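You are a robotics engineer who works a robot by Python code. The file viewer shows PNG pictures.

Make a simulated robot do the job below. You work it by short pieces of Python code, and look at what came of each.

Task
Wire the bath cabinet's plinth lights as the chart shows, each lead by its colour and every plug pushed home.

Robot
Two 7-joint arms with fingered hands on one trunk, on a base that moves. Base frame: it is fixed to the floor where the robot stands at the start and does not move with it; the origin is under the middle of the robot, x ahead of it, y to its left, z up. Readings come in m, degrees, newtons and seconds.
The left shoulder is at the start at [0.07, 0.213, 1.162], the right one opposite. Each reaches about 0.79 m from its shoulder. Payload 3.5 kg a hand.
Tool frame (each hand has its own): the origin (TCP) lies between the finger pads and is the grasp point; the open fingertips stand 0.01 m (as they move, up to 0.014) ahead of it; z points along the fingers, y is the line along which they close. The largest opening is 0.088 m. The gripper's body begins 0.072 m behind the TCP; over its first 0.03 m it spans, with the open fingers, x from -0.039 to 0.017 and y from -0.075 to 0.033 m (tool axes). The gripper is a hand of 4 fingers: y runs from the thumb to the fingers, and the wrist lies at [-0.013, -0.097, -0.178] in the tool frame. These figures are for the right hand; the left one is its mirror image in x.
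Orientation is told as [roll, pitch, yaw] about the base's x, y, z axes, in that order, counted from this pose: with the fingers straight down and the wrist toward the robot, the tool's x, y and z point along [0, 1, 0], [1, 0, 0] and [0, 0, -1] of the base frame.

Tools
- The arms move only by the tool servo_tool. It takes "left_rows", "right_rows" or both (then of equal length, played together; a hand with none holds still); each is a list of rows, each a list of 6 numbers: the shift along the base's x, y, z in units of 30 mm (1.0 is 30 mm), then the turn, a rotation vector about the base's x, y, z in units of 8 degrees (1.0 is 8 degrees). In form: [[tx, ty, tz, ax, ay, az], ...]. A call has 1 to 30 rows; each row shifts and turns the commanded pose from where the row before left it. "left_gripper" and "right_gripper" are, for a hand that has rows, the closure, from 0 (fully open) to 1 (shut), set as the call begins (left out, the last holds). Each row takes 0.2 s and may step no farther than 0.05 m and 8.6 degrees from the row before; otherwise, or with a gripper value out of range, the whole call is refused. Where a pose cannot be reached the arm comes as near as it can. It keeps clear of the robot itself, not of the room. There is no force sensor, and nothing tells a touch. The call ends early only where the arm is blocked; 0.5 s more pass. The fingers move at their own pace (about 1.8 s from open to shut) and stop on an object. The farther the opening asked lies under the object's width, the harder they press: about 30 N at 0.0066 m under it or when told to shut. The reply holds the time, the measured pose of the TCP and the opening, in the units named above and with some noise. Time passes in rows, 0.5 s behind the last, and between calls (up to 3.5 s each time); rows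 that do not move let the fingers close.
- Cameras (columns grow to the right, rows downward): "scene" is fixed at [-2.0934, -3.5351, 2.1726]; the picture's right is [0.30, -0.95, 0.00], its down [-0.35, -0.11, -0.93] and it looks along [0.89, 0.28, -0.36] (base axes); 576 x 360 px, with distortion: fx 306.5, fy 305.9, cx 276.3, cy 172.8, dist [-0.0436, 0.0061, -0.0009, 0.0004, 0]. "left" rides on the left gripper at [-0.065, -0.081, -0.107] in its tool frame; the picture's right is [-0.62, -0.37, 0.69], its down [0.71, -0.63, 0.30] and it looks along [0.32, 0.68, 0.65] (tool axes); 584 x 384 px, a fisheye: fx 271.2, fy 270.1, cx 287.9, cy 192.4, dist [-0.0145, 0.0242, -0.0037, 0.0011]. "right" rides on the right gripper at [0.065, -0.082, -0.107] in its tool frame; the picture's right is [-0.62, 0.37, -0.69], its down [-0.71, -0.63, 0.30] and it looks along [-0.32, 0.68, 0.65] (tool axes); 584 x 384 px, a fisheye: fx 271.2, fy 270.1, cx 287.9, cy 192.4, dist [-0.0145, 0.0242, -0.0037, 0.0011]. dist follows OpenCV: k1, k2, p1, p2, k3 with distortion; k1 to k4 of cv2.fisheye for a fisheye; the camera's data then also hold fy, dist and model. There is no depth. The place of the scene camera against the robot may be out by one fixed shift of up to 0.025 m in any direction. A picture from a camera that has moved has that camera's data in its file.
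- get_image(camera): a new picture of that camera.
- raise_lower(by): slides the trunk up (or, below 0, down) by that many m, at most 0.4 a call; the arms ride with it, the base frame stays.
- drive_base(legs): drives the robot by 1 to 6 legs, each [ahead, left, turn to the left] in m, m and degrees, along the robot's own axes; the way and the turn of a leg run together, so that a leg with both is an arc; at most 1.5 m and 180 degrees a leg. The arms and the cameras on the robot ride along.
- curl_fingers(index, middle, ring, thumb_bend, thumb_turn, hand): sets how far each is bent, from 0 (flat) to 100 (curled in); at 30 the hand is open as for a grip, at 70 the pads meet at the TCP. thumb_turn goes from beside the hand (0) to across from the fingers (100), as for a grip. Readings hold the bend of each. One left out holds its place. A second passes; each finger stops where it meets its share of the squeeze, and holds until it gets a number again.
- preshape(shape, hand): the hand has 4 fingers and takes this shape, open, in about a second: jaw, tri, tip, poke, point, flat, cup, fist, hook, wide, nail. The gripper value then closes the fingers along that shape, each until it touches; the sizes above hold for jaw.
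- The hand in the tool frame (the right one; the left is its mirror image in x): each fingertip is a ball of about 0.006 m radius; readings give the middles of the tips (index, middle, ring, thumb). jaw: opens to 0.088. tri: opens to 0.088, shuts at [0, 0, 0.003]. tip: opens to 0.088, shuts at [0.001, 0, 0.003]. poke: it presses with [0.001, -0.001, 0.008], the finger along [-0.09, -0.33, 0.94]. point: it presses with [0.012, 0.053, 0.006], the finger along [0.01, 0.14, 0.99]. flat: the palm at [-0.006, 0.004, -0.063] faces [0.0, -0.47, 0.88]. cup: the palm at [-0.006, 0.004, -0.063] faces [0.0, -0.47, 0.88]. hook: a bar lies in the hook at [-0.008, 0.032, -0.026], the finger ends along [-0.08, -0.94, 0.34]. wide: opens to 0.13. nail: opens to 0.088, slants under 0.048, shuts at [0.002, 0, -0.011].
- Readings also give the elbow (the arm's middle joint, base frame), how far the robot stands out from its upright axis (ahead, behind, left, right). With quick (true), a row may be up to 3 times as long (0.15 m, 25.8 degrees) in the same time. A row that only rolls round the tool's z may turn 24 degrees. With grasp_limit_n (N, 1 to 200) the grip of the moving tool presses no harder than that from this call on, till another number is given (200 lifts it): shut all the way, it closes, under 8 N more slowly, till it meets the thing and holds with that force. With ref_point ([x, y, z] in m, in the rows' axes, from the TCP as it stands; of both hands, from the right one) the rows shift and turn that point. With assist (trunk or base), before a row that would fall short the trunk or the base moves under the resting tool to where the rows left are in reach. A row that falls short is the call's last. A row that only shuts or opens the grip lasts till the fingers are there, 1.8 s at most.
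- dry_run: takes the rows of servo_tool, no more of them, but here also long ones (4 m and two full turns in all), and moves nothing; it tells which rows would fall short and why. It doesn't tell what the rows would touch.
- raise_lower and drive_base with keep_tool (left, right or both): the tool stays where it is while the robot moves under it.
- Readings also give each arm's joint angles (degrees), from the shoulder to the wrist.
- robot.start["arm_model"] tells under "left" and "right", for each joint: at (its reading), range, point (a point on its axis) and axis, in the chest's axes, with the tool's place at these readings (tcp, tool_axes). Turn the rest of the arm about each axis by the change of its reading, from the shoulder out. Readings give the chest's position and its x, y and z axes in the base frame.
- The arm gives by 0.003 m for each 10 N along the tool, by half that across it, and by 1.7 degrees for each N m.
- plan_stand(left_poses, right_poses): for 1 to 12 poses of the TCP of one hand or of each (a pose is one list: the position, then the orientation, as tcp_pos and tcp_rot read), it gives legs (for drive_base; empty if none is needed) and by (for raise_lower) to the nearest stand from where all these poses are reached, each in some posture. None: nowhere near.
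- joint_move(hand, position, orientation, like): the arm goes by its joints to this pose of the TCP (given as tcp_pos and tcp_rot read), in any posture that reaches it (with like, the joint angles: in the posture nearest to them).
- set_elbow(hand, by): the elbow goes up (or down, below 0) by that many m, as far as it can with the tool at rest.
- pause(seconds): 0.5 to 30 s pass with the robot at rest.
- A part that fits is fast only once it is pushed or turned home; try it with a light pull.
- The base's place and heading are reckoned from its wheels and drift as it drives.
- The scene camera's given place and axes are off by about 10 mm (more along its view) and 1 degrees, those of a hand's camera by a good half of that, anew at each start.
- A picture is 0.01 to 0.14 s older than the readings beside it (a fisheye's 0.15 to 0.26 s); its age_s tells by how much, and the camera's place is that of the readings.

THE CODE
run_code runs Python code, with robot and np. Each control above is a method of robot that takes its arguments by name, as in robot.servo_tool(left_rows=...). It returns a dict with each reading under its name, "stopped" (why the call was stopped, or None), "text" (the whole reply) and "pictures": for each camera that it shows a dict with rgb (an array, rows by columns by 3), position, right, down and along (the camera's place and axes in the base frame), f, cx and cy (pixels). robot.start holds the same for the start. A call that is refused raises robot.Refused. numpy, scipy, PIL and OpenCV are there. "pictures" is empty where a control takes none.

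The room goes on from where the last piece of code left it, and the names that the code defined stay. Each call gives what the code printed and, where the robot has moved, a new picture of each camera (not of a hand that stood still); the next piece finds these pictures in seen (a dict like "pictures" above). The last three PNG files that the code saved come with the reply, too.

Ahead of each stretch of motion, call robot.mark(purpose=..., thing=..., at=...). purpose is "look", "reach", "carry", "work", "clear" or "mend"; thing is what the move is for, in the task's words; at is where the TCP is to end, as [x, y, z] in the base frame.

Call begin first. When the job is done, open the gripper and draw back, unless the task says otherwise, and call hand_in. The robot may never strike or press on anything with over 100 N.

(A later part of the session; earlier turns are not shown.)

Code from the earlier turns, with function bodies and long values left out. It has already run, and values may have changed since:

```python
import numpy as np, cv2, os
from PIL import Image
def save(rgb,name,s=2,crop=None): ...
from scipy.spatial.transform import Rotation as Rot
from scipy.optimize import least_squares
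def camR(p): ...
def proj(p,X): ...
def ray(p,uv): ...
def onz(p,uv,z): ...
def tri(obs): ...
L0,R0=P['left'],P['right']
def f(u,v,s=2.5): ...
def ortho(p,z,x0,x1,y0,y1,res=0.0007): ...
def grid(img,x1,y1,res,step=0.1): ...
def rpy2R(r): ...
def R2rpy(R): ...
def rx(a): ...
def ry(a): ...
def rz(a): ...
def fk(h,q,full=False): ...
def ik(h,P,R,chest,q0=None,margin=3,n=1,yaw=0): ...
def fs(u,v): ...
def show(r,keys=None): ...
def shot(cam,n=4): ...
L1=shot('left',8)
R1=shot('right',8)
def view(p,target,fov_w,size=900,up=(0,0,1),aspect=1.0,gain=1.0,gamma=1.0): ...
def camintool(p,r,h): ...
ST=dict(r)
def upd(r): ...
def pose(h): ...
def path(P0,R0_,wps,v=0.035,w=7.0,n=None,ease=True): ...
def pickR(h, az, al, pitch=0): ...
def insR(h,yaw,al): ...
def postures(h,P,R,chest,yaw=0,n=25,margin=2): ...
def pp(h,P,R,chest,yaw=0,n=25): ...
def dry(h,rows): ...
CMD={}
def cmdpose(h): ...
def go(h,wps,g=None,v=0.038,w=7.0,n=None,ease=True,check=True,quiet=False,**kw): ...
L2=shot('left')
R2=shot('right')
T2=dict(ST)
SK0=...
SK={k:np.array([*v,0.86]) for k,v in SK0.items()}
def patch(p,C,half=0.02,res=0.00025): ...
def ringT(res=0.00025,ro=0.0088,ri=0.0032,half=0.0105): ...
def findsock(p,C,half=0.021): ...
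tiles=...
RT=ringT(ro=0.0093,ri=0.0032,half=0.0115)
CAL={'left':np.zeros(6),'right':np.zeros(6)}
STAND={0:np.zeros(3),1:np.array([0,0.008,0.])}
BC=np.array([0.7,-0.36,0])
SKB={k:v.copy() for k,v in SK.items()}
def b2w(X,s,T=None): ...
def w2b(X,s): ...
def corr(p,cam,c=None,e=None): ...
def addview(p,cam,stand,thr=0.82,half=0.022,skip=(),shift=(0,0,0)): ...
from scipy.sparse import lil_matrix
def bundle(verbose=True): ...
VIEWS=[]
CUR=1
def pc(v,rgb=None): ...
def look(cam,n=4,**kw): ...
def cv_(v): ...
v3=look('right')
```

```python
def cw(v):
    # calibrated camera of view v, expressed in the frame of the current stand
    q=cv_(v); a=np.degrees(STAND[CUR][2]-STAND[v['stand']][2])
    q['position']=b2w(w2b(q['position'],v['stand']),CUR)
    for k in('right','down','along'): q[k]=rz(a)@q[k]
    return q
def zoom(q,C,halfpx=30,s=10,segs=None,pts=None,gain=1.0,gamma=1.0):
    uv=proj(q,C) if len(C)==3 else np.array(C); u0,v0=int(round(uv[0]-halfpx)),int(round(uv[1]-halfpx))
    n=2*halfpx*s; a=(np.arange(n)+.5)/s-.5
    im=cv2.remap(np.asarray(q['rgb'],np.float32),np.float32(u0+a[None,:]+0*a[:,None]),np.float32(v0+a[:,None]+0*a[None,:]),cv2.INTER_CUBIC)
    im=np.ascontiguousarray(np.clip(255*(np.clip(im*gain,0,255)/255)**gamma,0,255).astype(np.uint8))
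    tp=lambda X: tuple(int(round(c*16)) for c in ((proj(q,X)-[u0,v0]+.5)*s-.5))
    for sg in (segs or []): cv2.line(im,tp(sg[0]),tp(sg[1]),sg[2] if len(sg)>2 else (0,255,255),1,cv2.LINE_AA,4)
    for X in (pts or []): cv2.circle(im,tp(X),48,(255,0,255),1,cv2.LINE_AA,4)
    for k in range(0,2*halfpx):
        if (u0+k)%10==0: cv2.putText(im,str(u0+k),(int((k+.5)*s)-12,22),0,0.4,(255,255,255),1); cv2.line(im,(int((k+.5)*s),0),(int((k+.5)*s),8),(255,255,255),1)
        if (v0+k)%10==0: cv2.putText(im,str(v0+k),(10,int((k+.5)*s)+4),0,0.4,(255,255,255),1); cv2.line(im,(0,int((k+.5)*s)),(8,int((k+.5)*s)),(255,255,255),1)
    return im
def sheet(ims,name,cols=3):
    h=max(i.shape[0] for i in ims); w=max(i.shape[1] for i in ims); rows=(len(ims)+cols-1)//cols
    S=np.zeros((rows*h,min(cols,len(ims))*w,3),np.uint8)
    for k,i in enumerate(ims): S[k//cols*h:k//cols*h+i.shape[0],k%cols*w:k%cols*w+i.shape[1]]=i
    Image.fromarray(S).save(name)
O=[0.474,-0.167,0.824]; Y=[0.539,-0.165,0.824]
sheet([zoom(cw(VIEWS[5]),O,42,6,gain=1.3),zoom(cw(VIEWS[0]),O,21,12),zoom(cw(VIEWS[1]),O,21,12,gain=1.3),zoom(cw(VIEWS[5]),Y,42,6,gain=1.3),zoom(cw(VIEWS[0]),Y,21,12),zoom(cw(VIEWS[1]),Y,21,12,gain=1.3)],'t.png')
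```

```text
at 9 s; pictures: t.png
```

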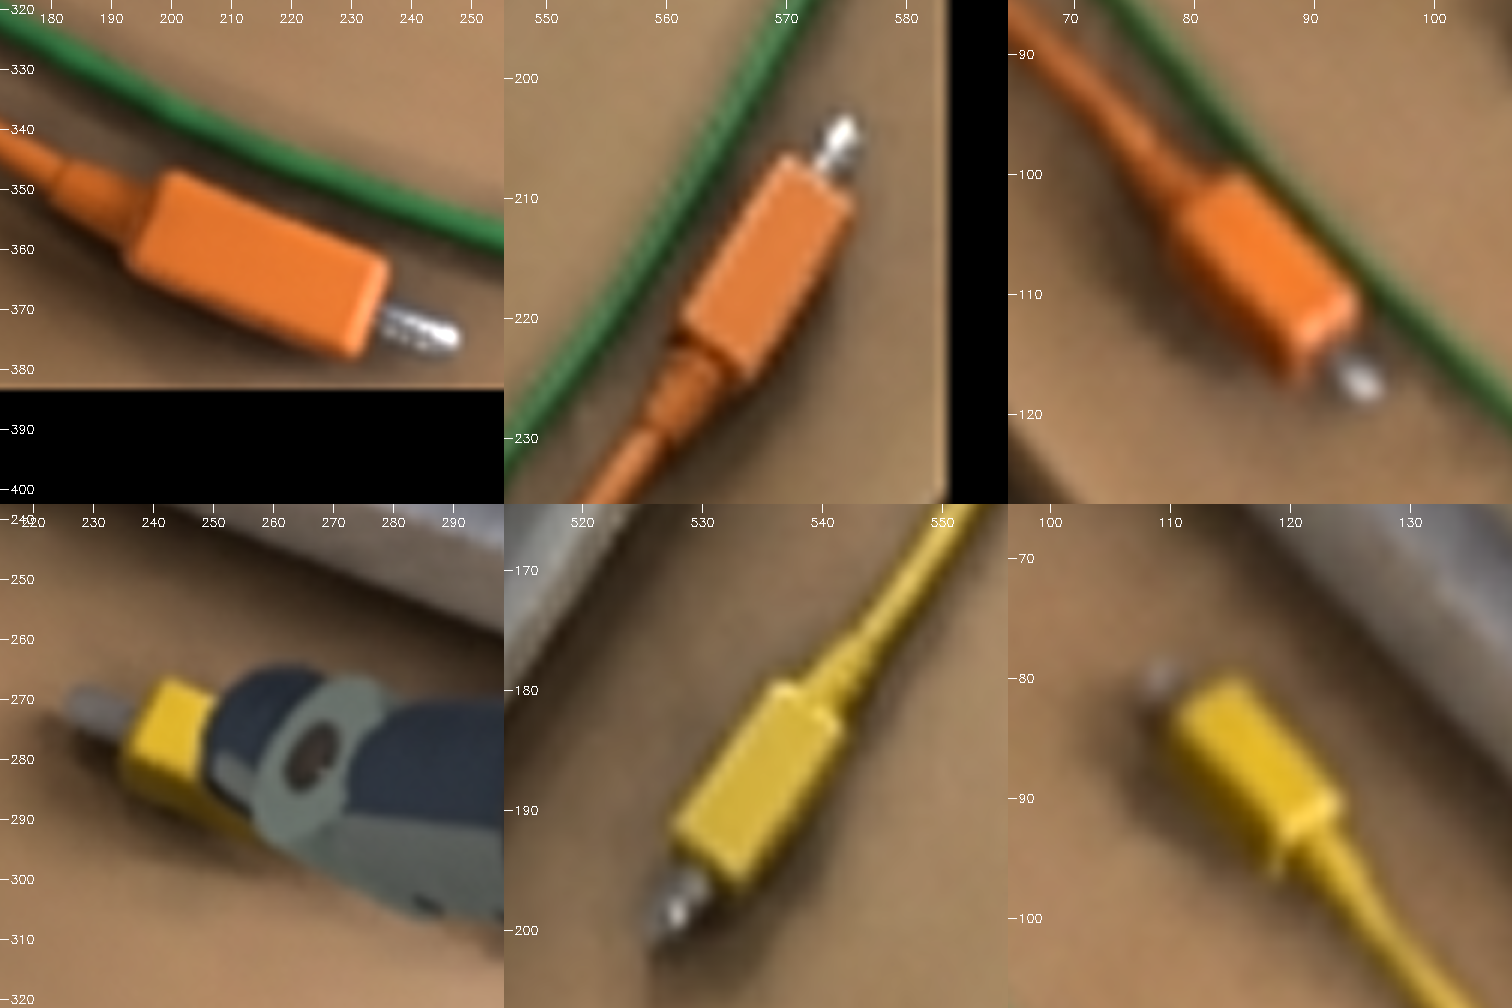

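```python
a,b,c=cw(VIEWS[5]),cw(VIEWS[0]),cw(VIEWS[1])
C={}
for k,uv in {'rf':((200,346.5),(561,219.5),(83.5,99.7)),'ff':((236.5,362),(570,206),(93.5,110.3)),'fn':((231,378.5),(575.7,210.3),(89,113.5)),'rn':((192,362.5),(567,225),(79,103)),'tip':((248.5,375),(575.6,203),(95.5,118.8))}.items():
    X,e=tri(list(zip((a,b,c),map(np.array,uv)))); C[k]=X; print(k,X,e)
print(np.linalg.norm(C['rf']-C['ff']),np.linalg.norm(C['rn']-C['fn']),np.linalg.norm(C['rf']-C['rn']),np.linalg.norm(C['ff']-C['fn']))
for k,uv in {'ff':((242.5,266.3),(527.3,191.3),(115.5,79.8)),'fn':((235.7,277.5),(533,196),(110.7,83.7))}.items():
    print('y',k,*tri(list(zip((a,b,c),map(np.array,uv)))))
print('board corner bottom',tri([(a,f(368,487)),(b,f(1176,596)),(c,f(230,98))]),'top',tri([(a,f(361,452)),(b,f(1177,588)),(c,f(232,78))]))
print('chart corner',tri([(a,f(260,363)),(b,f(1033,680))]))
```

```text
rf [ 0.4775 -0.155   0.8249] [array([-0.2,  0.4]), array([-0. ,  0.3]), array([ 0.4, -0.1])]
ff [ 0.4797 -0.1791  0.8245] [array([-0.5,  0.5]), array([-0.1, -0. ]), array([ 0.2, -0. ])]
fn [ 0.4692 -0.1805  0.8262] [array([-0.6, -0.9]), array([ 0.2, -0.3]), array([-0.2,  0.2])]
rn [ 0.4663 -0.156   0.8262] [array([ 0.3, -0.5]), array([ 0. , -0.5]), array([-0.6,  0.1])]
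tip [ 0.476  -0.1901  0.8191] [array([0.6, 0.8]), array([-0.3, -0. ]), array([-0.1, -0.2])]
0.02425470423820137 0.024626538769758184 0.011297465993879792 0.01079880704666695
y ff [ 0.5435 -0.1511  0.8248] [array([-0.4, -0.3]), array([ 0.1, -0.1]), array([0.1, 0.1])]
y fn [ 0.5329 -0.1518  0.8235] [array([0.3, 1.1]), array([-0.3, -0.2]), array([-0.1, -0.3])]
board corner bottom (array([ 0.5642, -0.0403,  0.8144]), [array([1.3, 1. ]), array([-0.1, -0.7]), array([-0.9, -0.7])]) top (array([ 0.5618, -0.0428,  0.8362]), [array([-0.1,  0.9]), array([-0. ,  0.1]), array([ 0.4, -0.4])])
chart corner (array([0.5897, 0.0639, 0.813 ]), [array([-1.1,  0.7]), array([-0.3, -0.9])])
at 9 s; pictures: none, as the robot has not moved
```

```python
CAMT={'right':np.array([0.065,-0.082,-0.107]),'left':np.array([-0.065,-0.081,-0.107])}
def orth(M):
    U,_,Vt=np.linalg.svd(M); return U@Vt
CAMRT={'right':orth(np.array([[-0.6209,0.3698,-0.6912],[-0.7143,-0.6301,0.3045],[-0.323,0.6828,0.6554]]).T),'left':orth(np.array([[-0.6203,-0.3667,0.6933],[0.7138,-0.6304,0.305],[0.3252,0.6841,0.6528]]).T)}
acc={'left':[],'right':[]}
for p,rr,h in ((L0,robot.start,'left'),(L2,T2,'left'),(R0,robot.start,'right'),(R2,T2,'right'),(v3['p'],v3['st'],'right')):
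    a_,b_=camintool(p,rr,h); acc[h].append(a_)
print({h:np.mean(a_,0) for h,a_ in acc.items()})
def camtool(h,rgb=None):
    # calibrated hand camera in its own tool frame
    q=dict(VIEWS[0]['p']); q['position']=CAMT[h].copy(); q['right'],q['down'],q['along']=CAMRT[h].T
    q=corr(q,h); q['rgb']=rgb; return q
def toolof(v):
    # tool pose that goes with the refined camera pose of a view
    q=cw(v); t=camtool(v['cam']); R=camR(q)@camR(t).T; return q['position']-R@t['position'],R
def circ(q,C,rad,col=(0,255,255),n=24):
    d=np.array(C)-q['position']; d/=np.linalg.norm(d); u=np.cross(d,[0.3,0.5,0.8]); u/=np.linalg.norm(u); w=np.cross(d,u)
    P_=[np.array(C)+rad*(np.cos(t)*u+np.sin(t)*w) for t in np.linspace(0,2*np.pi,n+1)]
    return [(P_[i],P_[i+1],col) for i in range(n)]
qt=camtool('right',R2['rgb']); ft=np.array(T2['right_fingertips'])
i1=zoom(qt,[0,0,-0.005],60,6,segs=circ(qt,ft[0],0.006)+circ(qt,ft[3],0.006)+circ(qt,ft[1],0.006),gain=1.5,gamma=0.7)
Pt,Rt=toolof(VIEWS[4]); ql=cw(VIEWS[2])
i2=zoom(ql,Pt+Rt@[0,0,-0.02],40,9,segs=sum([circ(ql,Pt+Rt@t,0.006) for t in ft],[]),gain=1.3,gamma=0.6)
sheet([i1,i2],'t.png')
X,e=tri([(cw(VIEWS[4]),f(806,596)),(ql,f(1290,566))]); print(Rt.T@(X-Pt),e); print(Pt)
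```

```text
{'left': array([-0.0658, -0.0811, -0.1074]), 'right': array([ 0.0652, -0.0814, -0.1079])}
[-0.0064  0.0008 -0.027 ] [array([2. , 0.9]), array([-0.8,  0.9])]
[ 0.6015 -0.4588  0.9619]
at 9 s; pictures: t.png
```

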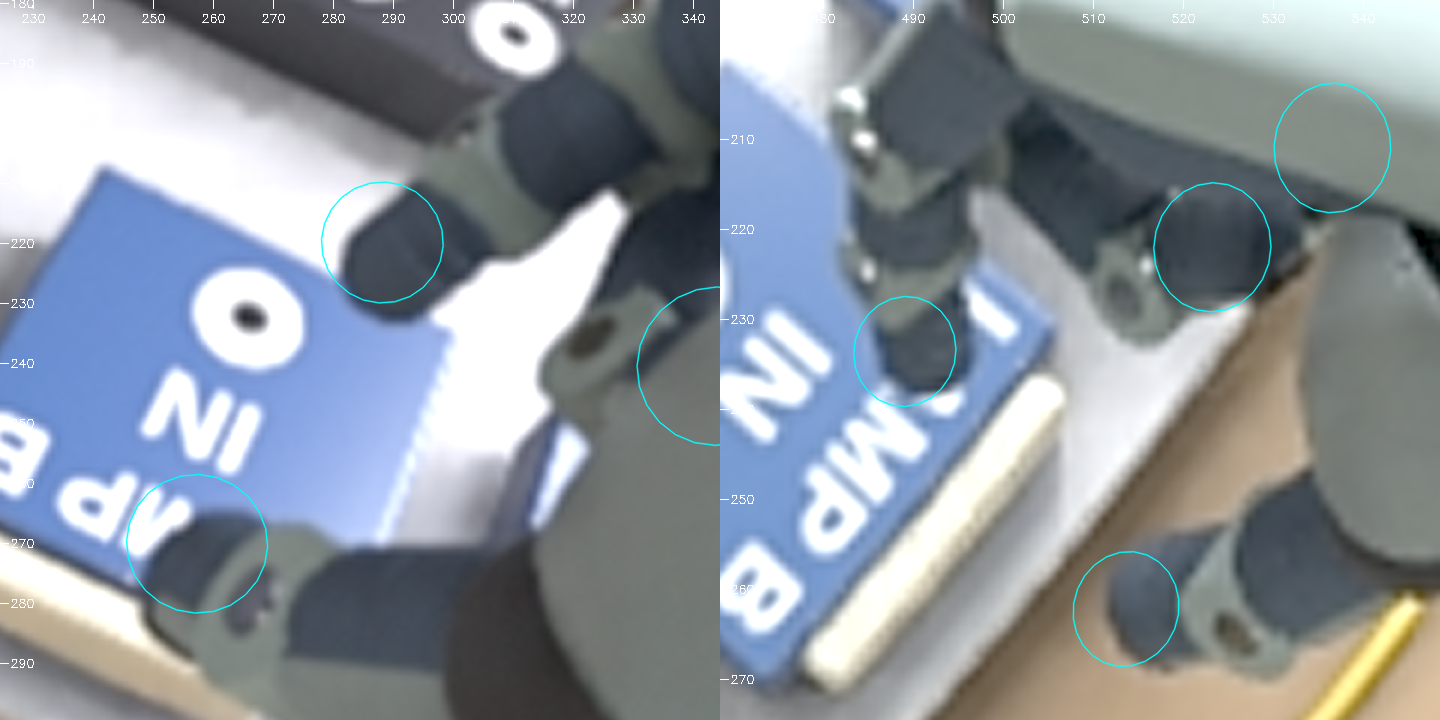

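```python
ims=[]
for h,p in (('right',R1),('left',L1)):
    qt=camtool(h,p['rgb']); ft=np.array(robot.start[h+'_fingertips'])
    print(h,proj(qt,ft))
    ims.append(zoom(qt,ft[1],30,10,segs=sum([circ(qt,t,0.006) for t in ft[:3]],[]),gain=1.3,gamma=0.6))
    ims.append(zoom(qt,ft[3],30,10,segs=circ(qt,ft[3],0.006),gain=1.3,gamma=0.6))
sheet(ims,'t.png',2)
```

```text
right [[301.1256 183.5121]
 [313.3146 198.1002]
 [328.1251 209.1931]
 [232.7315 321.275 ]]
left [[279.9681 179.1231]
 [269.0275 194.1967]
 [252.8027 206.9059]
 [347.6958 315.3139]]
at 9 s; pictures: t.png
```

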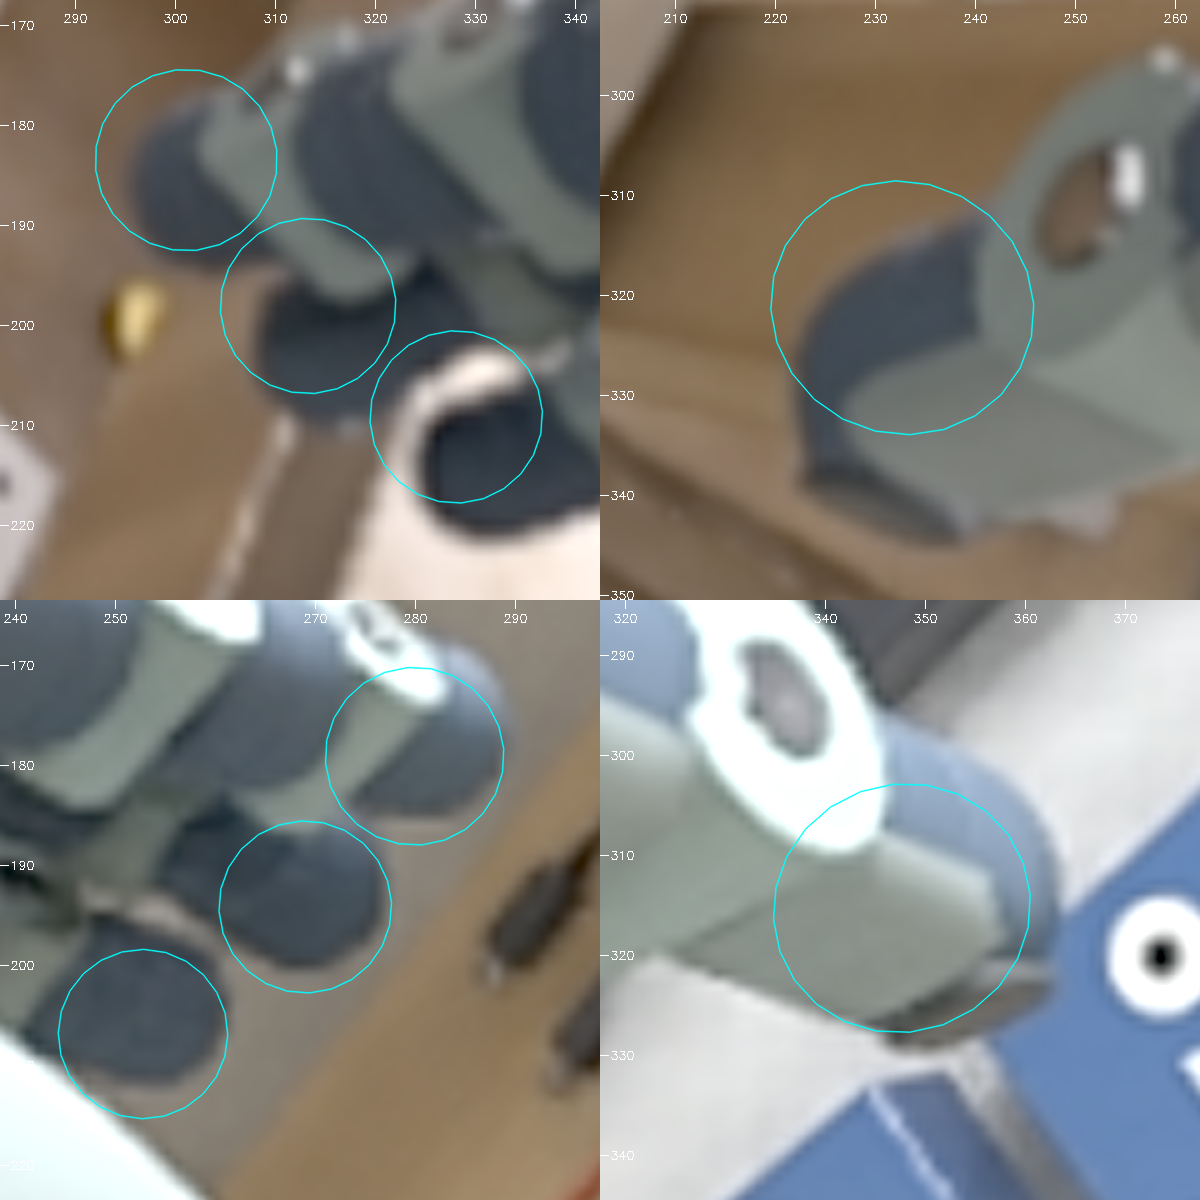

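```python
TIPOBS=[('right',np.array(t),np.array(uv),s) for t,uv,s in zip(robot.start['right_fingertips'],[(304,186),(316,202),(332,213.8),(236,329)],[1,1,1,2])]
TIPOBS+=[('left',np.array(t),np.array(uv),s) for t,uv,s in zip(robot.start['left_fingertips'],[(280.5,177),(268.5,192),(253,204.3),(349.5,313.5)],[1,1,1,2])]
TIPOBS+=[('right',np.array(T2['right_fingertips'][0]),np.array([290.5,224.5]),1),('right',np.array(T2['right_fingertips'][3]),np.array([259,276.]),1.5)]
def camtool(h,rgb=None,c=None):
    q=dict(VIEWS[0]['p']); q['position']=CAMT[h].copy(); q['right'],q['down'],q['along']=CAMRT[h].T
    q=corr(q,h,c); q['rgb']=rgb; return q
def bundle(verbose=True,last=4):
    ks=list(SKB); ss=[s for s in STAND if s!=0]; V=[v for v in VIEWS if v['obs']]
    x0=np.r_[np.array([SKB[k] for k in ks]).ravel(),CAL['left'],CAL['right'],np.array([STAND[s] for s in ss]).ravel(),np.array([v['e'] for v in V]).ravel()]
    nk=len(ks)*3; ne=nk+12+3*len(ss)
    def un(x):
        return x[:nk].reshape(-1,3),{'left':x[nk:nk+6],'right':x[nk+6:nk+12]},{0:np.zeros(3),**{s:x[nk+12+3*i:nk+15+3*i] for i,s in enumerate(ss)}},x[ne:].reshape(-1,6)
    idx=[[ks.index(k) for k in v['obs']] for v in V]; uvs=[np.array(list(v['obs'].values())) for v in V]
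    def res(x):
        S,C,T,E=un(x); out=[]
        for v,e,ii,uv in zip(V,E,idx,uvs):
            out.append(((proj(corr(v['p'],v['cam'],C[v['cam']],e),b2w(S[ii],0,T[v['stand']]))-uv)/0.12).ravel())
        out.append((E/np.array([.0007]*3+[.0015]*3)).ravel())
        for c in C.values(): out.append(c/np.array([.004]*3+[.008]*3))
        out.append((S[:,2]-S[:,2].mean())/0.0002)
        ct={h:camtool(h,None,C[h]) for h in C}
        for h,X,uv,sg in TIPOBS: out.append((proj(ct[h],X)-uv)/sg)
        out.append(np.array([T[s] for s in ss]).ravel()/0.1)
        return np.concatenate(out)
    m=len(res(x0)); sp=lil_matrix((m,len(x0)),dtype=int); r0=0
    for j,(v,ii) in enumerate(zip(V,idx)):
        for a,i in enumerate(ii): sp[r0+2*a:r0+2*a+2,3*i:3*i+3]=1
        r1=r0+2*len(ii); c0=nk+(0 if v['cam']=='left' else 6); sp[r0:r1,c0:c0+6]=1; sp[r0:r1,ne+6*j:ne+6*j+6]=1
        if v['stand']: k=nk+12+3*ss.index(v['stand']); sp[r0:r1,k:k+3]=1
        r0=r1
    for j in range(6*len(V)): sp[r0+j,ne+j]=1
    r0+=6*len(V); sp[r0:r0+12,nk:nk+12]=1; r0+=12; sp[r0:r0+len(ks),2:nk:3]=1; r0+=len(ks); sp[r0:r0+2*len(TIPOBS),nk:nk+12]=1; r0+=2*len(TIPOBS)
    for j in range(3*len(ss)): sp[r0+j,nk+12+j]=1
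    from scipy.optimize._numdiff import approx_derivative, group_columns
    sp=sp.tocsr(); gr=group_columns(sp); x=x0.copy()
    for it in range(5):
        r_=res(x); J=approx_derivative(res,x,method='2-point',abs_step=1e-7,f0=r_,sparsity=(sp,gr)).toarray()
        w=1/(1+(r_/2.5)**2); H=J.T@(J*w[:,None]); dx=-np.linalg.solve(H,J.T@(w*r_)); x+=dx
        if np.abs(dx).max()<2e-5: break
    sd=np.sqrt(np.diag(np.linalg.inv(H)))
    S,C,T,E=un(x)
    for k,a in zip(ks,S): SKB[k]=a.copy()
    CAL.update({k:a.copy() for k,a in C.items()}); STAND.update({k:a.copy() for k,a in T.items()})
    for v,e in zip(V,E): v['e']=e.copy()
    if verbose:
        print(*[(k,np.round(CAL[k][:3]*1000,1).tolist(),np.round(np.degrees(CAL[k][3:]),2).tolist()) for k in CAL],'sd',np.round(sd[nk:nk+12].reshape(4,3)[::2]*1000,1).tolist())
        print('stand',CUR,np.round(STAND[CUR]*[1000,1000,57.3],2),'z',S[:,2].mean().round(4))
        for v,ii,uv in list(zip(V,idx,uvs))[-last:]:
            d=proj(corr(v['p'],v['cam'],e=v['e']),b2w(S[ii],v['stand']))-uv
            print(' ',v['cam'],v['stand'],len(ii),'rms',np.sqrt((d**2).mean()).round(2),'max',np.abs(d).max().round(2),np.round(v['e'][:3]*1000,1),np.round(np.degrees(v['e'][3:]),2))
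bundle(last=6)
print([np.round(proj(camtool(h),X)-uv,1).tolist() for h,X,uv,s in TIPOBS])
a,b,c=cw(VIEWS[5]),cw(VIEWS[0]),cw(VIEWS[1])
for k,uv in {'rf':((200,346.5),(561,219.5),(83.5,99.7)),'ff':((236.5,362),(570,206),(93.5,110.3)),'fn':((231,378.5),(575.7,210.3),(89,113.5)),'rn':((192,362.5),(567,225),(79,103)),'tip':((248.5,375),(575.6,203),(95.5,118.8)),'yff':((242.5,266.3),(527.3,191.3),(115.5,79.8)),'yfn':((235.7,277.5),(533,196),(110.7,83.7))}.items():
    X,e=tri(list(zip((a,b,c),map(np.array,uv)))); print(k,X)
print('chart corner',tri([(a,f(260,363)),(b,f(1033,680))]))
```

```text
('left', [-3.5, 4.1, 1.0], [-0.2, -0.3, 0.26]) ('right', [1.8, -0.2, 4.4], [0.69, -0.63, -0.17]) sd [[0.5, 0.5, 1.0], [0.3, 0.5, 1.1]]
stand 1 [-1.76  8.61 -0.06] z 0.8578
  left 0 8 rms 0.04 max 0.07 [ 0.2  0.1 -0.1] [ 0.01  0.02 -0.02]
  right 0 15 rms 0.05 max 0.14 [-0.2 -0.1  0.1] [-0.01 -0.05  0.04]
  left 1 16 rms 0.03 max 0.08 [0.4 0.3 0.7] [ 0.01 -0.05  0.02]
  right 1 5 rms 0.05 max 0.11 [-0.2  0.6  0.4] [ 0.03 -0.03  0.06]
  right 1 15 rms 0.02 max 0.06 [-0.3 -0.4 -0.4] [ 0.01  0.1  -0.06]
  right 1 7 rms 0.03 max 0.06 [ 0.1 -0.4 -0.5] [-0.04  0.04  0.02]
[[-0.2, 0.9], [0.0, -0.4], [-1.1, -1.0], [-0.7, -0.8], [0.1, -0.4], [0.9, -0.0], [-0.0, 0.6], [0.2, 1.3], [0.5, -0.3], [1.0, -0.2]]
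rf [ 0.4798 -0.1529  0.8235]
ff [ 0.482  -0.1771  0.8231]
fn [ 0.4715 -0.1785  0.8248]
rn [ 0.4686 -0.154   0.8248]
tip [ 0.4784 -0.188   0.8177]
yff [ 0.5457 -0.149   0.8236]
yfn [ 0.5352 -0.1498  0.8223]
chart corner (array([0.5916, 0.0656, 0.8122]), [array([-1.1,  0.6]), array([-0.3, -0.9])])
at 9 s; pictures: none, as the robot has not moved
```

```python
from scipy.spatial import ConvexHull
from scipy.optimize import minimize
from scipy.ndimage import map_coordinates
PL,PW,PIN=0.0245,0.0113,0.010
def feat(rgb,col):
    a=np.asarray(rgb,np.float32); R_,G_,B_=a[...,0],a[...,1],a[...,2]; s=R_+G_+B_+25
    if col=='yellow': return np.clip(((G_-B_)/s-0.10)/0.17,0,1)
    if col=='orange': return np.clip(((R_-G_)/s-0.10)/0.15,0,1)
    if col=='red': return np.clip(((R_-G_)/s-0.10)/0.2,0,1)
    if col=='green': return np.clip(((G_-R_)/s+0.05)/0.22,0,1)
    if col=='black': return np.clip((0.15-(R_-B_)/s)/0.13,0,1)
def corners(C,M):  # M columns: axis (toward pin), side, up
    return np.array([C+M@np.array([i*PL/2,j*PW/2,k*PW/2]) for i in(1,-1) for j in(1,-1) for k in(1,-1)])
def plugsegs(C,M,col=(0,255,255)):
    c=corners(C,M); E=[(0,1),(0,2),(1,3),(2,3),(4,5),(4,6),(5,7),(6,7),(0,4),(1,5),(2,6),(3,7)]
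    return [(c[i],c[j],col) for i,j in E]+[(C+M[:,0]*PL/2,C+M[:,0]*(PL/2+PIN),(255,0,255)),(C-M[:,0]*PL/2,C-M[:,0]*(PL/2+0.01),(255,128,0))]
def silscore(q,F,C,M,mask=None,d=0.9):
    uv=proj(q,corners(C,M)); hl=ConvexHull(uv).vertices; A=uv[hl]; B=np.roll(A,-1,0); t=np.linspace(0.1,0.9,9)[:,None,None]
    pts=(A*(1-t)+B*t); e=B-A; ln=np.linalg.norm(e,axis=1); nrm=np.stack([e[:,1],-e[:,0]],1)/ln[:,None]
    def smp(I,p): return map_coordinates(I,[p[...,1],p[...,0]],order=1,mode='nearest')
    s=sum(smp(F,pts-nrm*k)-smp(F,pts+nrm*k) for k in (d*0.6,d*1.4))/2
    if mask is not None: s=s*(1-smp(mask,pts))
    return float((s*ln).sum()/ln.sum())
def fitlying(views,col,x,y,az,z=0.818,freez=False,span=0.004):
    qs=[cw(v) for v in views]; Fs=[feat(q['rgb'],col) for q in qs]
    def mk(a): return np.array([a[0]/1000,a[1]/1000,a[3]/1000 if freez else z]),rz(a[2]*3)
    def cost(a,d=0.9):
        C,M=mk(a); return -np.mean([silscore(q,F,C,M,d=d) for q,F in zip(qs,Fs)])
    g=np.arange(-span,span+1e-6,0.002)*1000
    a0=min(([x*1000+i,y*1000+j,az/3+k,z*1000] for i in g for j in g for k in(-2,0,2)),key=lambda a:cost(a,2))
    a0=np.array(a0); s=minimize(cost,a0,method='Nelder-Mead',options=dict(initial_simplex=np.vstack([a0,a0+np.eye(4)]),xatol=0.02,fatol=1e-4))
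    C,M=mk(s.x); print(col,'centre',C,'az',round(s.x[2]*3,1),'score',round(-s.fun,2))
    ims=[]
    for q in qs:
        hp=int(np.clip(0.035/np.linalg.norm(q['position']-C)*271,15,50)); ims.append(zoom(q,C,hp,500//(2*hp),segs=plugsegs(C,M),gain=1.2,gamma=0.8))
    sheet(ims,'fit.png'); return C,s.x[2]*3
C,az=fitlying([VIEWS[0],VIEWS[1],VIEWS[4],VIEWS[5]],'yellow',0.540,-0.162,90,freez=True)
```

```text
yellow centre [ 0.5393 -0.1616  0.8202] az 94.0 score 3.05
at 9 s; pictures: fit.png
```

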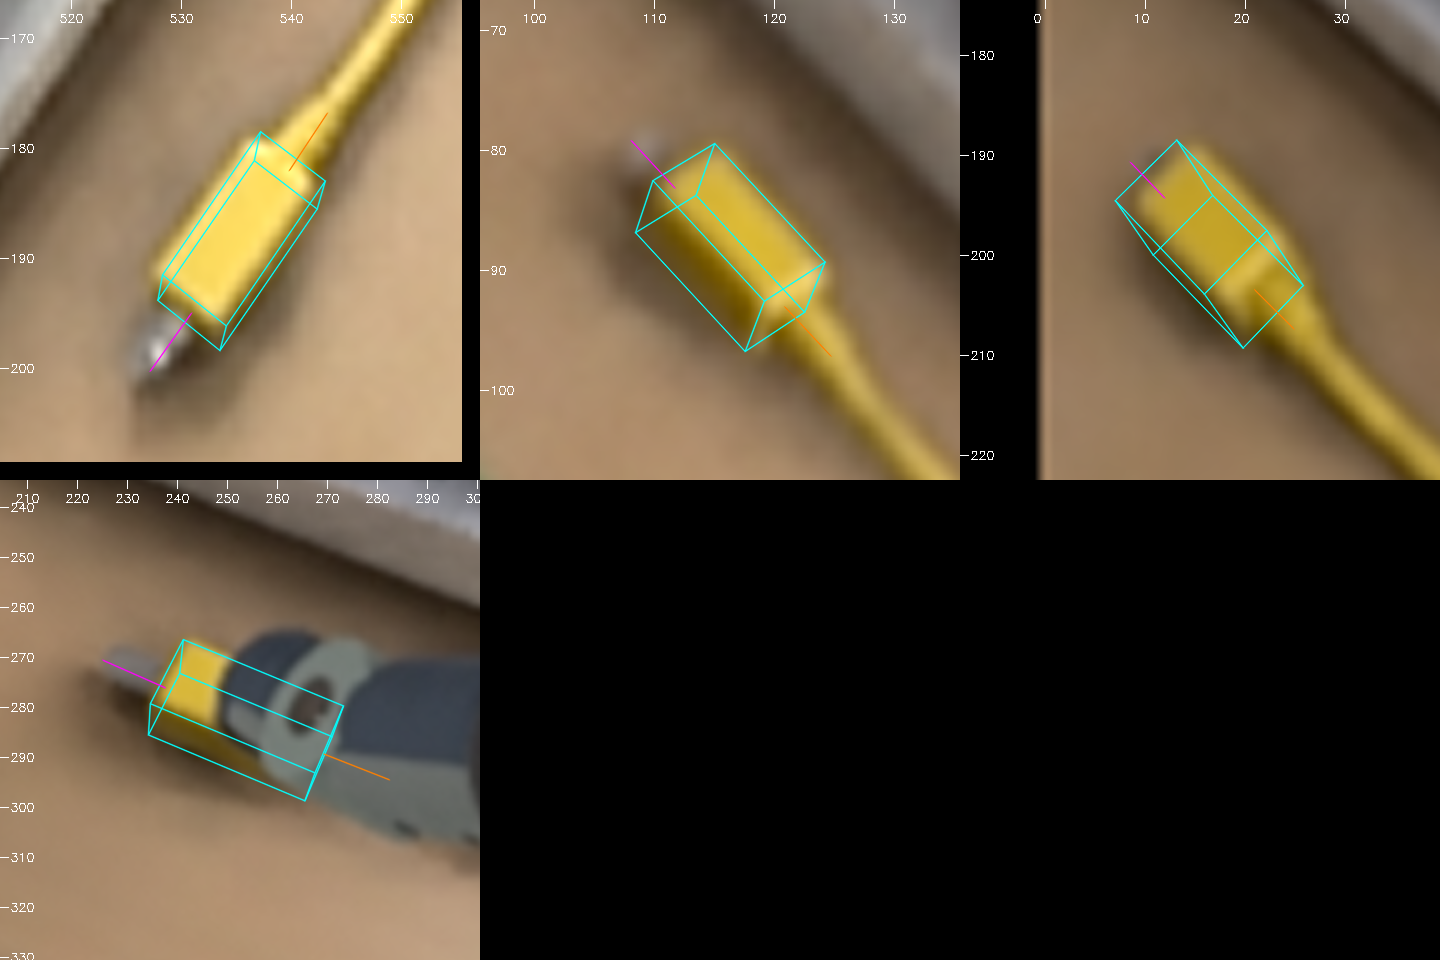

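```python
PH=0.0105
def corners(C,M):
    return np.array([C+M@np.array([i*PL/2,j*PW/2,k*PH/2]) for i in(1,-1) for j in(1,-1) for k in(1,-1)])
def fitsize(views,col,x,y,az):
    global PL,PW,PH
    qs=[cw(v) for v in views]; Fs=[feat(q['rgb'],col) for q in qs]
    def cost(a):
        global PL,PW,PH
        PL,PW,PH=a[4:]/1000
        return -np.mean([silscore(q,F,np.array([a[0],a[1],a[3]])/1000,rz(a[2]*3)) for q,F in zip(qs,Fs)])
    a0=np.array([x*1000,y*1000,az/3,819,24,11,10.5])
    for i in range(3): a0=minimize(cost,a0,method='Nelder-Mead',options=dict(initial_simplex=np.vstack([a0,a0+np.eye(7)]),xatol=0.02,fatol=1e-4,maxfev=3000)).x
    print(col,np.round(a0,1),-cost(a0)); C=np.array([a0[0],a0[1],a0[3]])/1000
    return [zoom(q,C,int(np.clip(0.03/np.linalg.norm(q['position']-C)*271,15,50)),450//(2*int(np.clip(0.03/np.linalg.norm(q['position']-C)*271,15,50))),segs=plugsegs(C,rz(a0[2]*3)),gain=1.2,gamma=0.8) for q in qs]
print(onz(cw(VIEWS[4]),f(82,685),0.82),onz(cw(VIEWS[3]),(96,130),0.82))
ims=fitsize([VIEWS[0],VIEWS[1],VIEWS[5]],'orange',0.475,-0.1655,-85)
X=onz(cw(VIEWS[4]),f(82,685),0.82); ims+=fitsize([VIEWS[1],VIEWS[4]],'green',X[0],X[1],-86)
X=onz(cw(VIEWS[3]),(96,130),0.82); ims+=fitsize([VIEWS[1],VIEWS[3]],'yellow',X[0],X[1],-88)
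sheet(ims,'fit.png')
```

```text
[ 0.4969 -0.2608  0.82  ] [ 0.5618 -0.6069  0.82  ]
orange [ 474.9 -164.4  -27.5  819.5   24.7   14.1    8.7] 3.750674215332642
green [ 495.8 -260.1  -29.1  819.5   25.9   12.5    5.9] 5.03628514361448
yellow [ 561.1 -603.   -28.7  817.4   24.5    9.6    7.5] 3.415957524530029
at 9 s; pictures: fit.png
```

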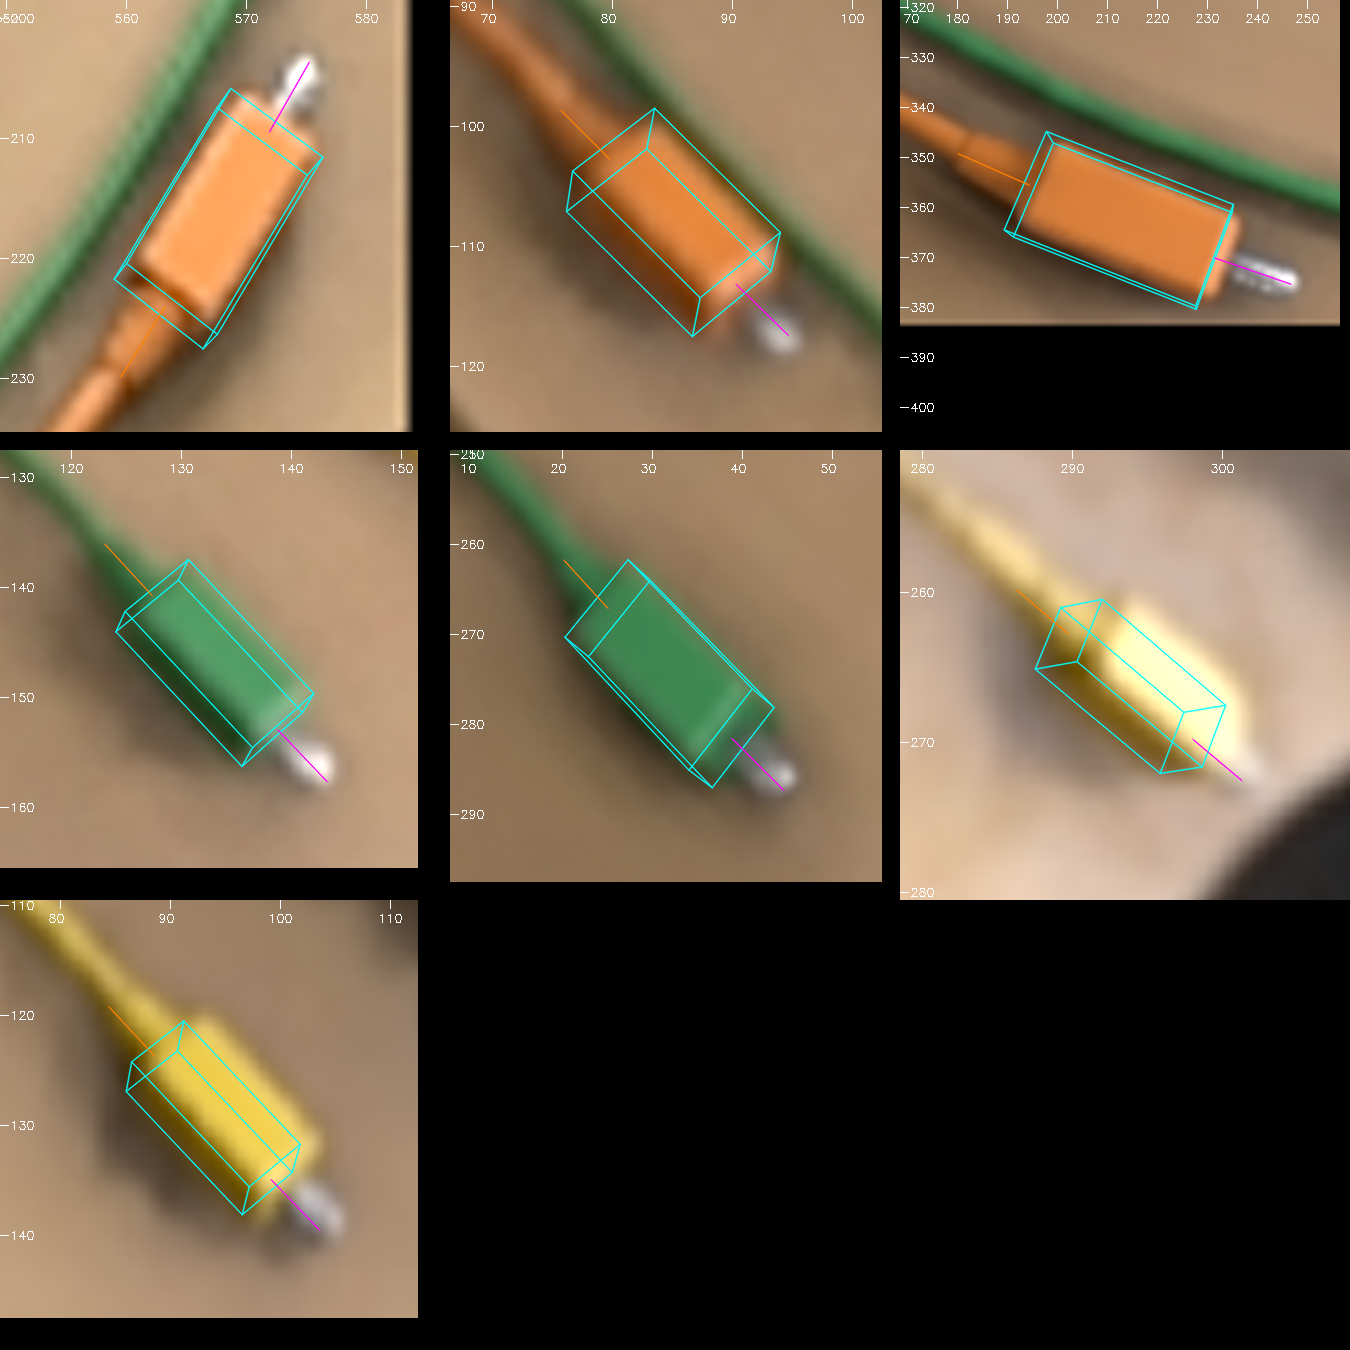

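```python
PL,PW,PH=0.0245,0.011,0.0105
def onplane(q,uv,n,d):
    r_=ray(q,uv); o=q['position']; return o+r_*(d-np.dot(n,o))/np.dot(n,r_)
qt=camtool('right')
for nm,uv,x in (('iDIP',f(755,520),0.006),('iPIP',f(822,463),0.008),('iMCP',f(975,400),0.016),('tIP',f(668,700),0.006),('tMCP',f(790,725),0.008)): print(nm,onplane(qt,uv,np.array([1.,0,0]),x))
q=cw(VIEWS[5]); print([onz(q,f(*uv),0.835) for uv in ((361,452),(600,565),(790,640))])
print(toolof(VIEWS[5])[0],R2rpy(toolof(VIEWS[5])[1]),CMD['right'][0])
```

```text
iDIP [ 0.006   0.0216 -0.0098]
iPIP [ 0.008   0.0307 -0.0271]
iMCP [ 0.016   0.0141 -0.0704]
tIP [ 0.006  -0.0276 -0.0126]
tMCP [ 0.008  -0.0367 -0.0461]
[array([ 0.5648, -0.0401,  0.835 ]), array([ 0.5691, -0.1337,  0.835 ]), array([ 0.5734, -0.1936,  0.835 ])]
[ 0.5404 -0.1721  0.8777] [35.812  -0.1539 -0.0421] [ 0.54  -0.172  0.875]
at 9 s; pictures: none, as the robot has not moved
```

```python
def sync(v):
    CMD[v['cam']]=toolof(v)
def graspP(C,az,R,back=0.0015,z=0.8195):
    b=np.array([C[0],C[1],z])-back*(rz(az)@[1,0,0]); return b-R@[0,0,0.0035]
sync(VIEWS[5])
Rg=pickR('right',94,42,-2); Pg=graspP([0.5392,-0.1615],94,Rg)
r=go('right',[(Pg+[0,0,0.025],Rg),(Pg,Rg)],g=0.775,n=6)
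v=look('right'); bundle(last=1); print(toolof(v)[0]-Pg,ST['right_fingertips'],ST['right_bend'])
q=cw(v); Pt,Rt=toolof(v); ft=np.array(ST['right_fingertips'])
sheet([zoom(q,Pg,60,8,gain=1.3,gamma=0.8),zoom(q,Pg,60,8,segs=plugsegs(np.array([0.540,-0.1615,0.818]),rz(94))+circ(q,Pt+Rt@ft[0],0.006)+circ(q,Pt+Rt@ft[3],0.006),gain=1.3,gamma=0.8)],'t.png')
```

```text
right 6 rows; stopped None pos [ 0.5398 -0.1638  0.8215] err mm [ 0.4  1.5 -0.6] rot err [ 0.5  0.  -0.1] w 0.02 q [89.8, -13.6, 49.2, 86.5, 10.8, 41.1, 5.9] chest z 1.1616
right 6 ['DOORR', 'E', 'D', 'DIMMER', 'R', 'DIM']
('left', [-3.5, 4.0, 1.4], [-0.21, -0.28, 0.26]) ('right', [1.6, -0.3, 4.4], [0.64, -0.6, -0.22]) sd [[0.5, 0.5, 1.0], [0.3, 0.4, 1.1]]
stand 1 [-1.71  8.61 -0.08] z 0.8571
  right 1 6 rms 0.02 max 0.04 [-0.4  0.5  1.9] [-0.08 -0.06  0.06]
[0.0006 0.0013 0.0013] [[0.0, 0.0159, 0.0025], [-0.0068, -0.003, -0.0391], [-0.0205, -0.0063, -0.046], [0.0007, -0.0166, 0.0012]] [60.0, 93.0, 95.0, 60.0, 100.0]
at 11 s; pictures: scene, right, t.png
```

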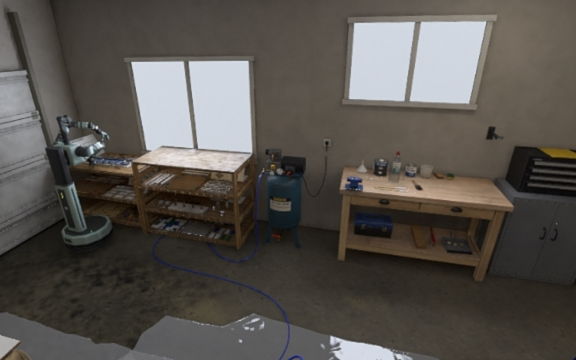

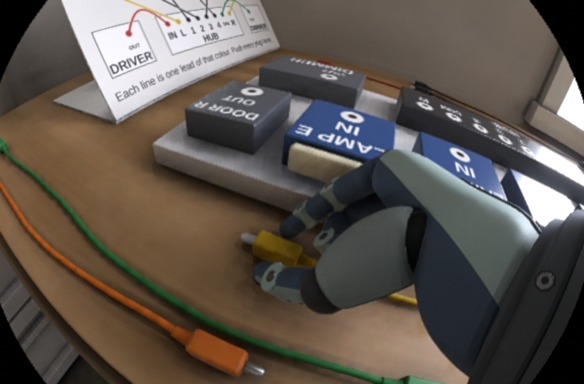

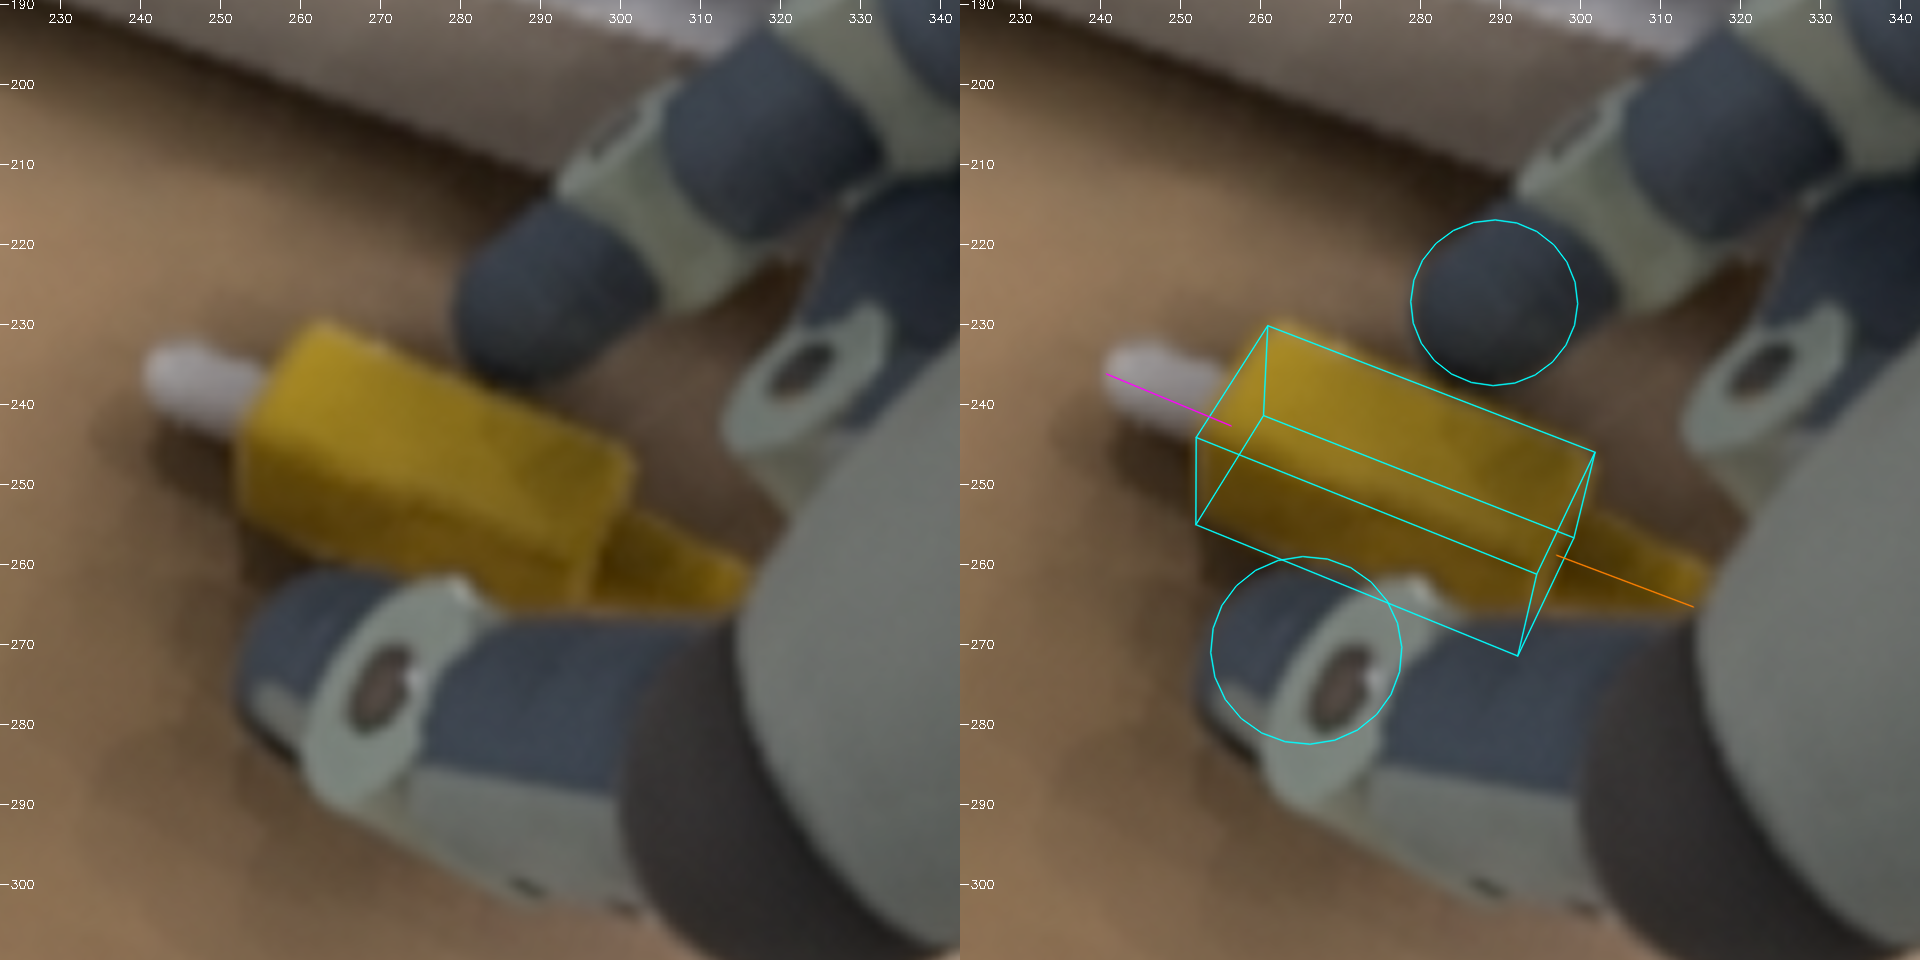

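```python
qs=[cw(VIEWS[i]) for i in (6,5,0,1)]
for k,uv in {'yff':((262,229.3),(242.5,266.3),(527.3,191.3),(115.5,79.8)),'yfn':((252,243.3),(235.7,277.5),(533,196),(110.7,83.7)),'tip':((240.5,235.7),(225,270.5),(526,200.5),(108,79))}.items():
    print(k,*tri(list(zip(qs,map(np.array,uv)))),tri(list(zip(qs[:2],map(np.array,uv[:2]))))[0])
Pt,Rt=toolof(VIEWS[6]); print('balls',Pt+Rt@ft[0],Pt+Rt@ft[3])
print(*tri([(qs[0],f(117*2.5+.75,120.5*2.5+.75)),(qs[1],f(260,363)),(qs[2],f(1033,680))]))
```

```text
yff [ 0.5459 -0.1489  0.8229] [array([ 0.1, -0.2]), array([-0.4, -0.2]), array([ 0.1, -0. ]), array([0. , 0.2])] [ 0.5456 -0.1492  0.8232]
yfn [ 0.5352 -0.1495  0.8219] [array([1.2, 0.3]), array([-0. ,  1.1]), array([-0.3, -0.1]), array([-0.2, -0.5])] [ 0.5363 -0.1485  0.8203]
tip [ 0.5391 -0.1385  0.8176] [array([-0.4, -0.4]), array([-0.2, -0.6]), array([0.2, 0.1]), array([0.1, 0.3])] [ 0.5386 -0.139   0.8181]
balls [ 0.5558 -0.1613  0.8221] [ 0.5233 -0.1638  0.8224]
[0.5922 0.0648 0.8133] [array([-1.1,  1.4]), array([-0.8, -0.5]), array([-0.2, -1.5])]
at 11 s; pictures: none, as the robot has not moved
```

```python
def rel(h,d,n=1,g=None,rot=None,**kw):
    P0,R0_=cmdpose(h); return go(h,[(P0+np.array(d),R0_ if rot is None else rot@R0_)],g=g,n=n,**kw)
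def grip(h,g,**kw):
    r=upd(robot.servo_tool(**{h+'_rows':[[0]*6],h+'_gripper':g},**kw)); print('w',r[h+'_width'],r[h+'_fingertips'],r['stopped']); return r
sync(VIEWS[6])
rel('right',[0.0005,0,-0.0032])
grip('right',1.0)
v7=look('right')
robot.mark(purpose='carry',thing='yellow plug to hub socket L',at=[0.76,-0.43,0.88])
rel('right',[-0.003,-0.01,0.04],n=3)
v8=look('right'); bundle(last=2); print(ST['right_fingertips'])
sheet([zoom(camtool('right',v['rgb']),[0,0,0.003],60,8,gain=1.3,gamma=0.8) for v in (v7,v8)],'t.png')
```

```text
right 1 rows; stopped None pos [ 0.5391 -0.164   0.8212] err mm [-1.4  0.   1. ] rot err [0.4 0.  0.1] w 0.0206 q [89.7, -13.5, 48.8, 86.5, 10.1, 41.1, 5.7] chest z 1.1616
w 0.0088 [[0.0017, 0.0113, 0.0047], [-0.0068, -0.003, -0.0391], [-0.0205, -0.0063, -0.046], [0.0017, -0.0126, 0.0031]] None
right 8 ['DOORR', 'E', 'D', 'DIMMER', 'R', 'DIM', '4', '3']
right 3 rows; stopped None pos [ 0.5346 -0.1721  0.8575] err mm [-2.9  1.9 -2.7] rot err [0.1 0.1 0.1] w 0.0044 q [95.2, -10.1, 53.7, 94.3, 16.5, 42.3, 9.1] chest z 1.1624
right 7 ['DOORR', 'E', 'DIMMER', 'R', 'DIM', '4', '3']
('left', [-3.5, 4.0, 1.3], [-0.22, -0.28, 0.26]) ('right', [1.7, -0.3, 4.5], [0.66, -0.63, -0.2]) sd [[0.5, 0.5, 1.0], [0.3, 0.4, 1.1]]
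stand 1 [-1.65  8.15 -0.07] z 0.8575
  right 1 8 rms 0.02 max 0.05 [-0.5  0.6  0.4] [0.01 0.   0.02]
  right 1 7 rms 0.02 max 0.04 [ 2.4  0.3 -0.6] [ 0.13  0.02 -0.01]
[[0.0013, 0.0082, 0.004], [-0.0071, -0.0015, -0.0489], [-0.0208, -0.0043, -0.0551], [0.0011, -0.0103, 0.0027]]
at 14 s; pictures: scene, right, t.png
```

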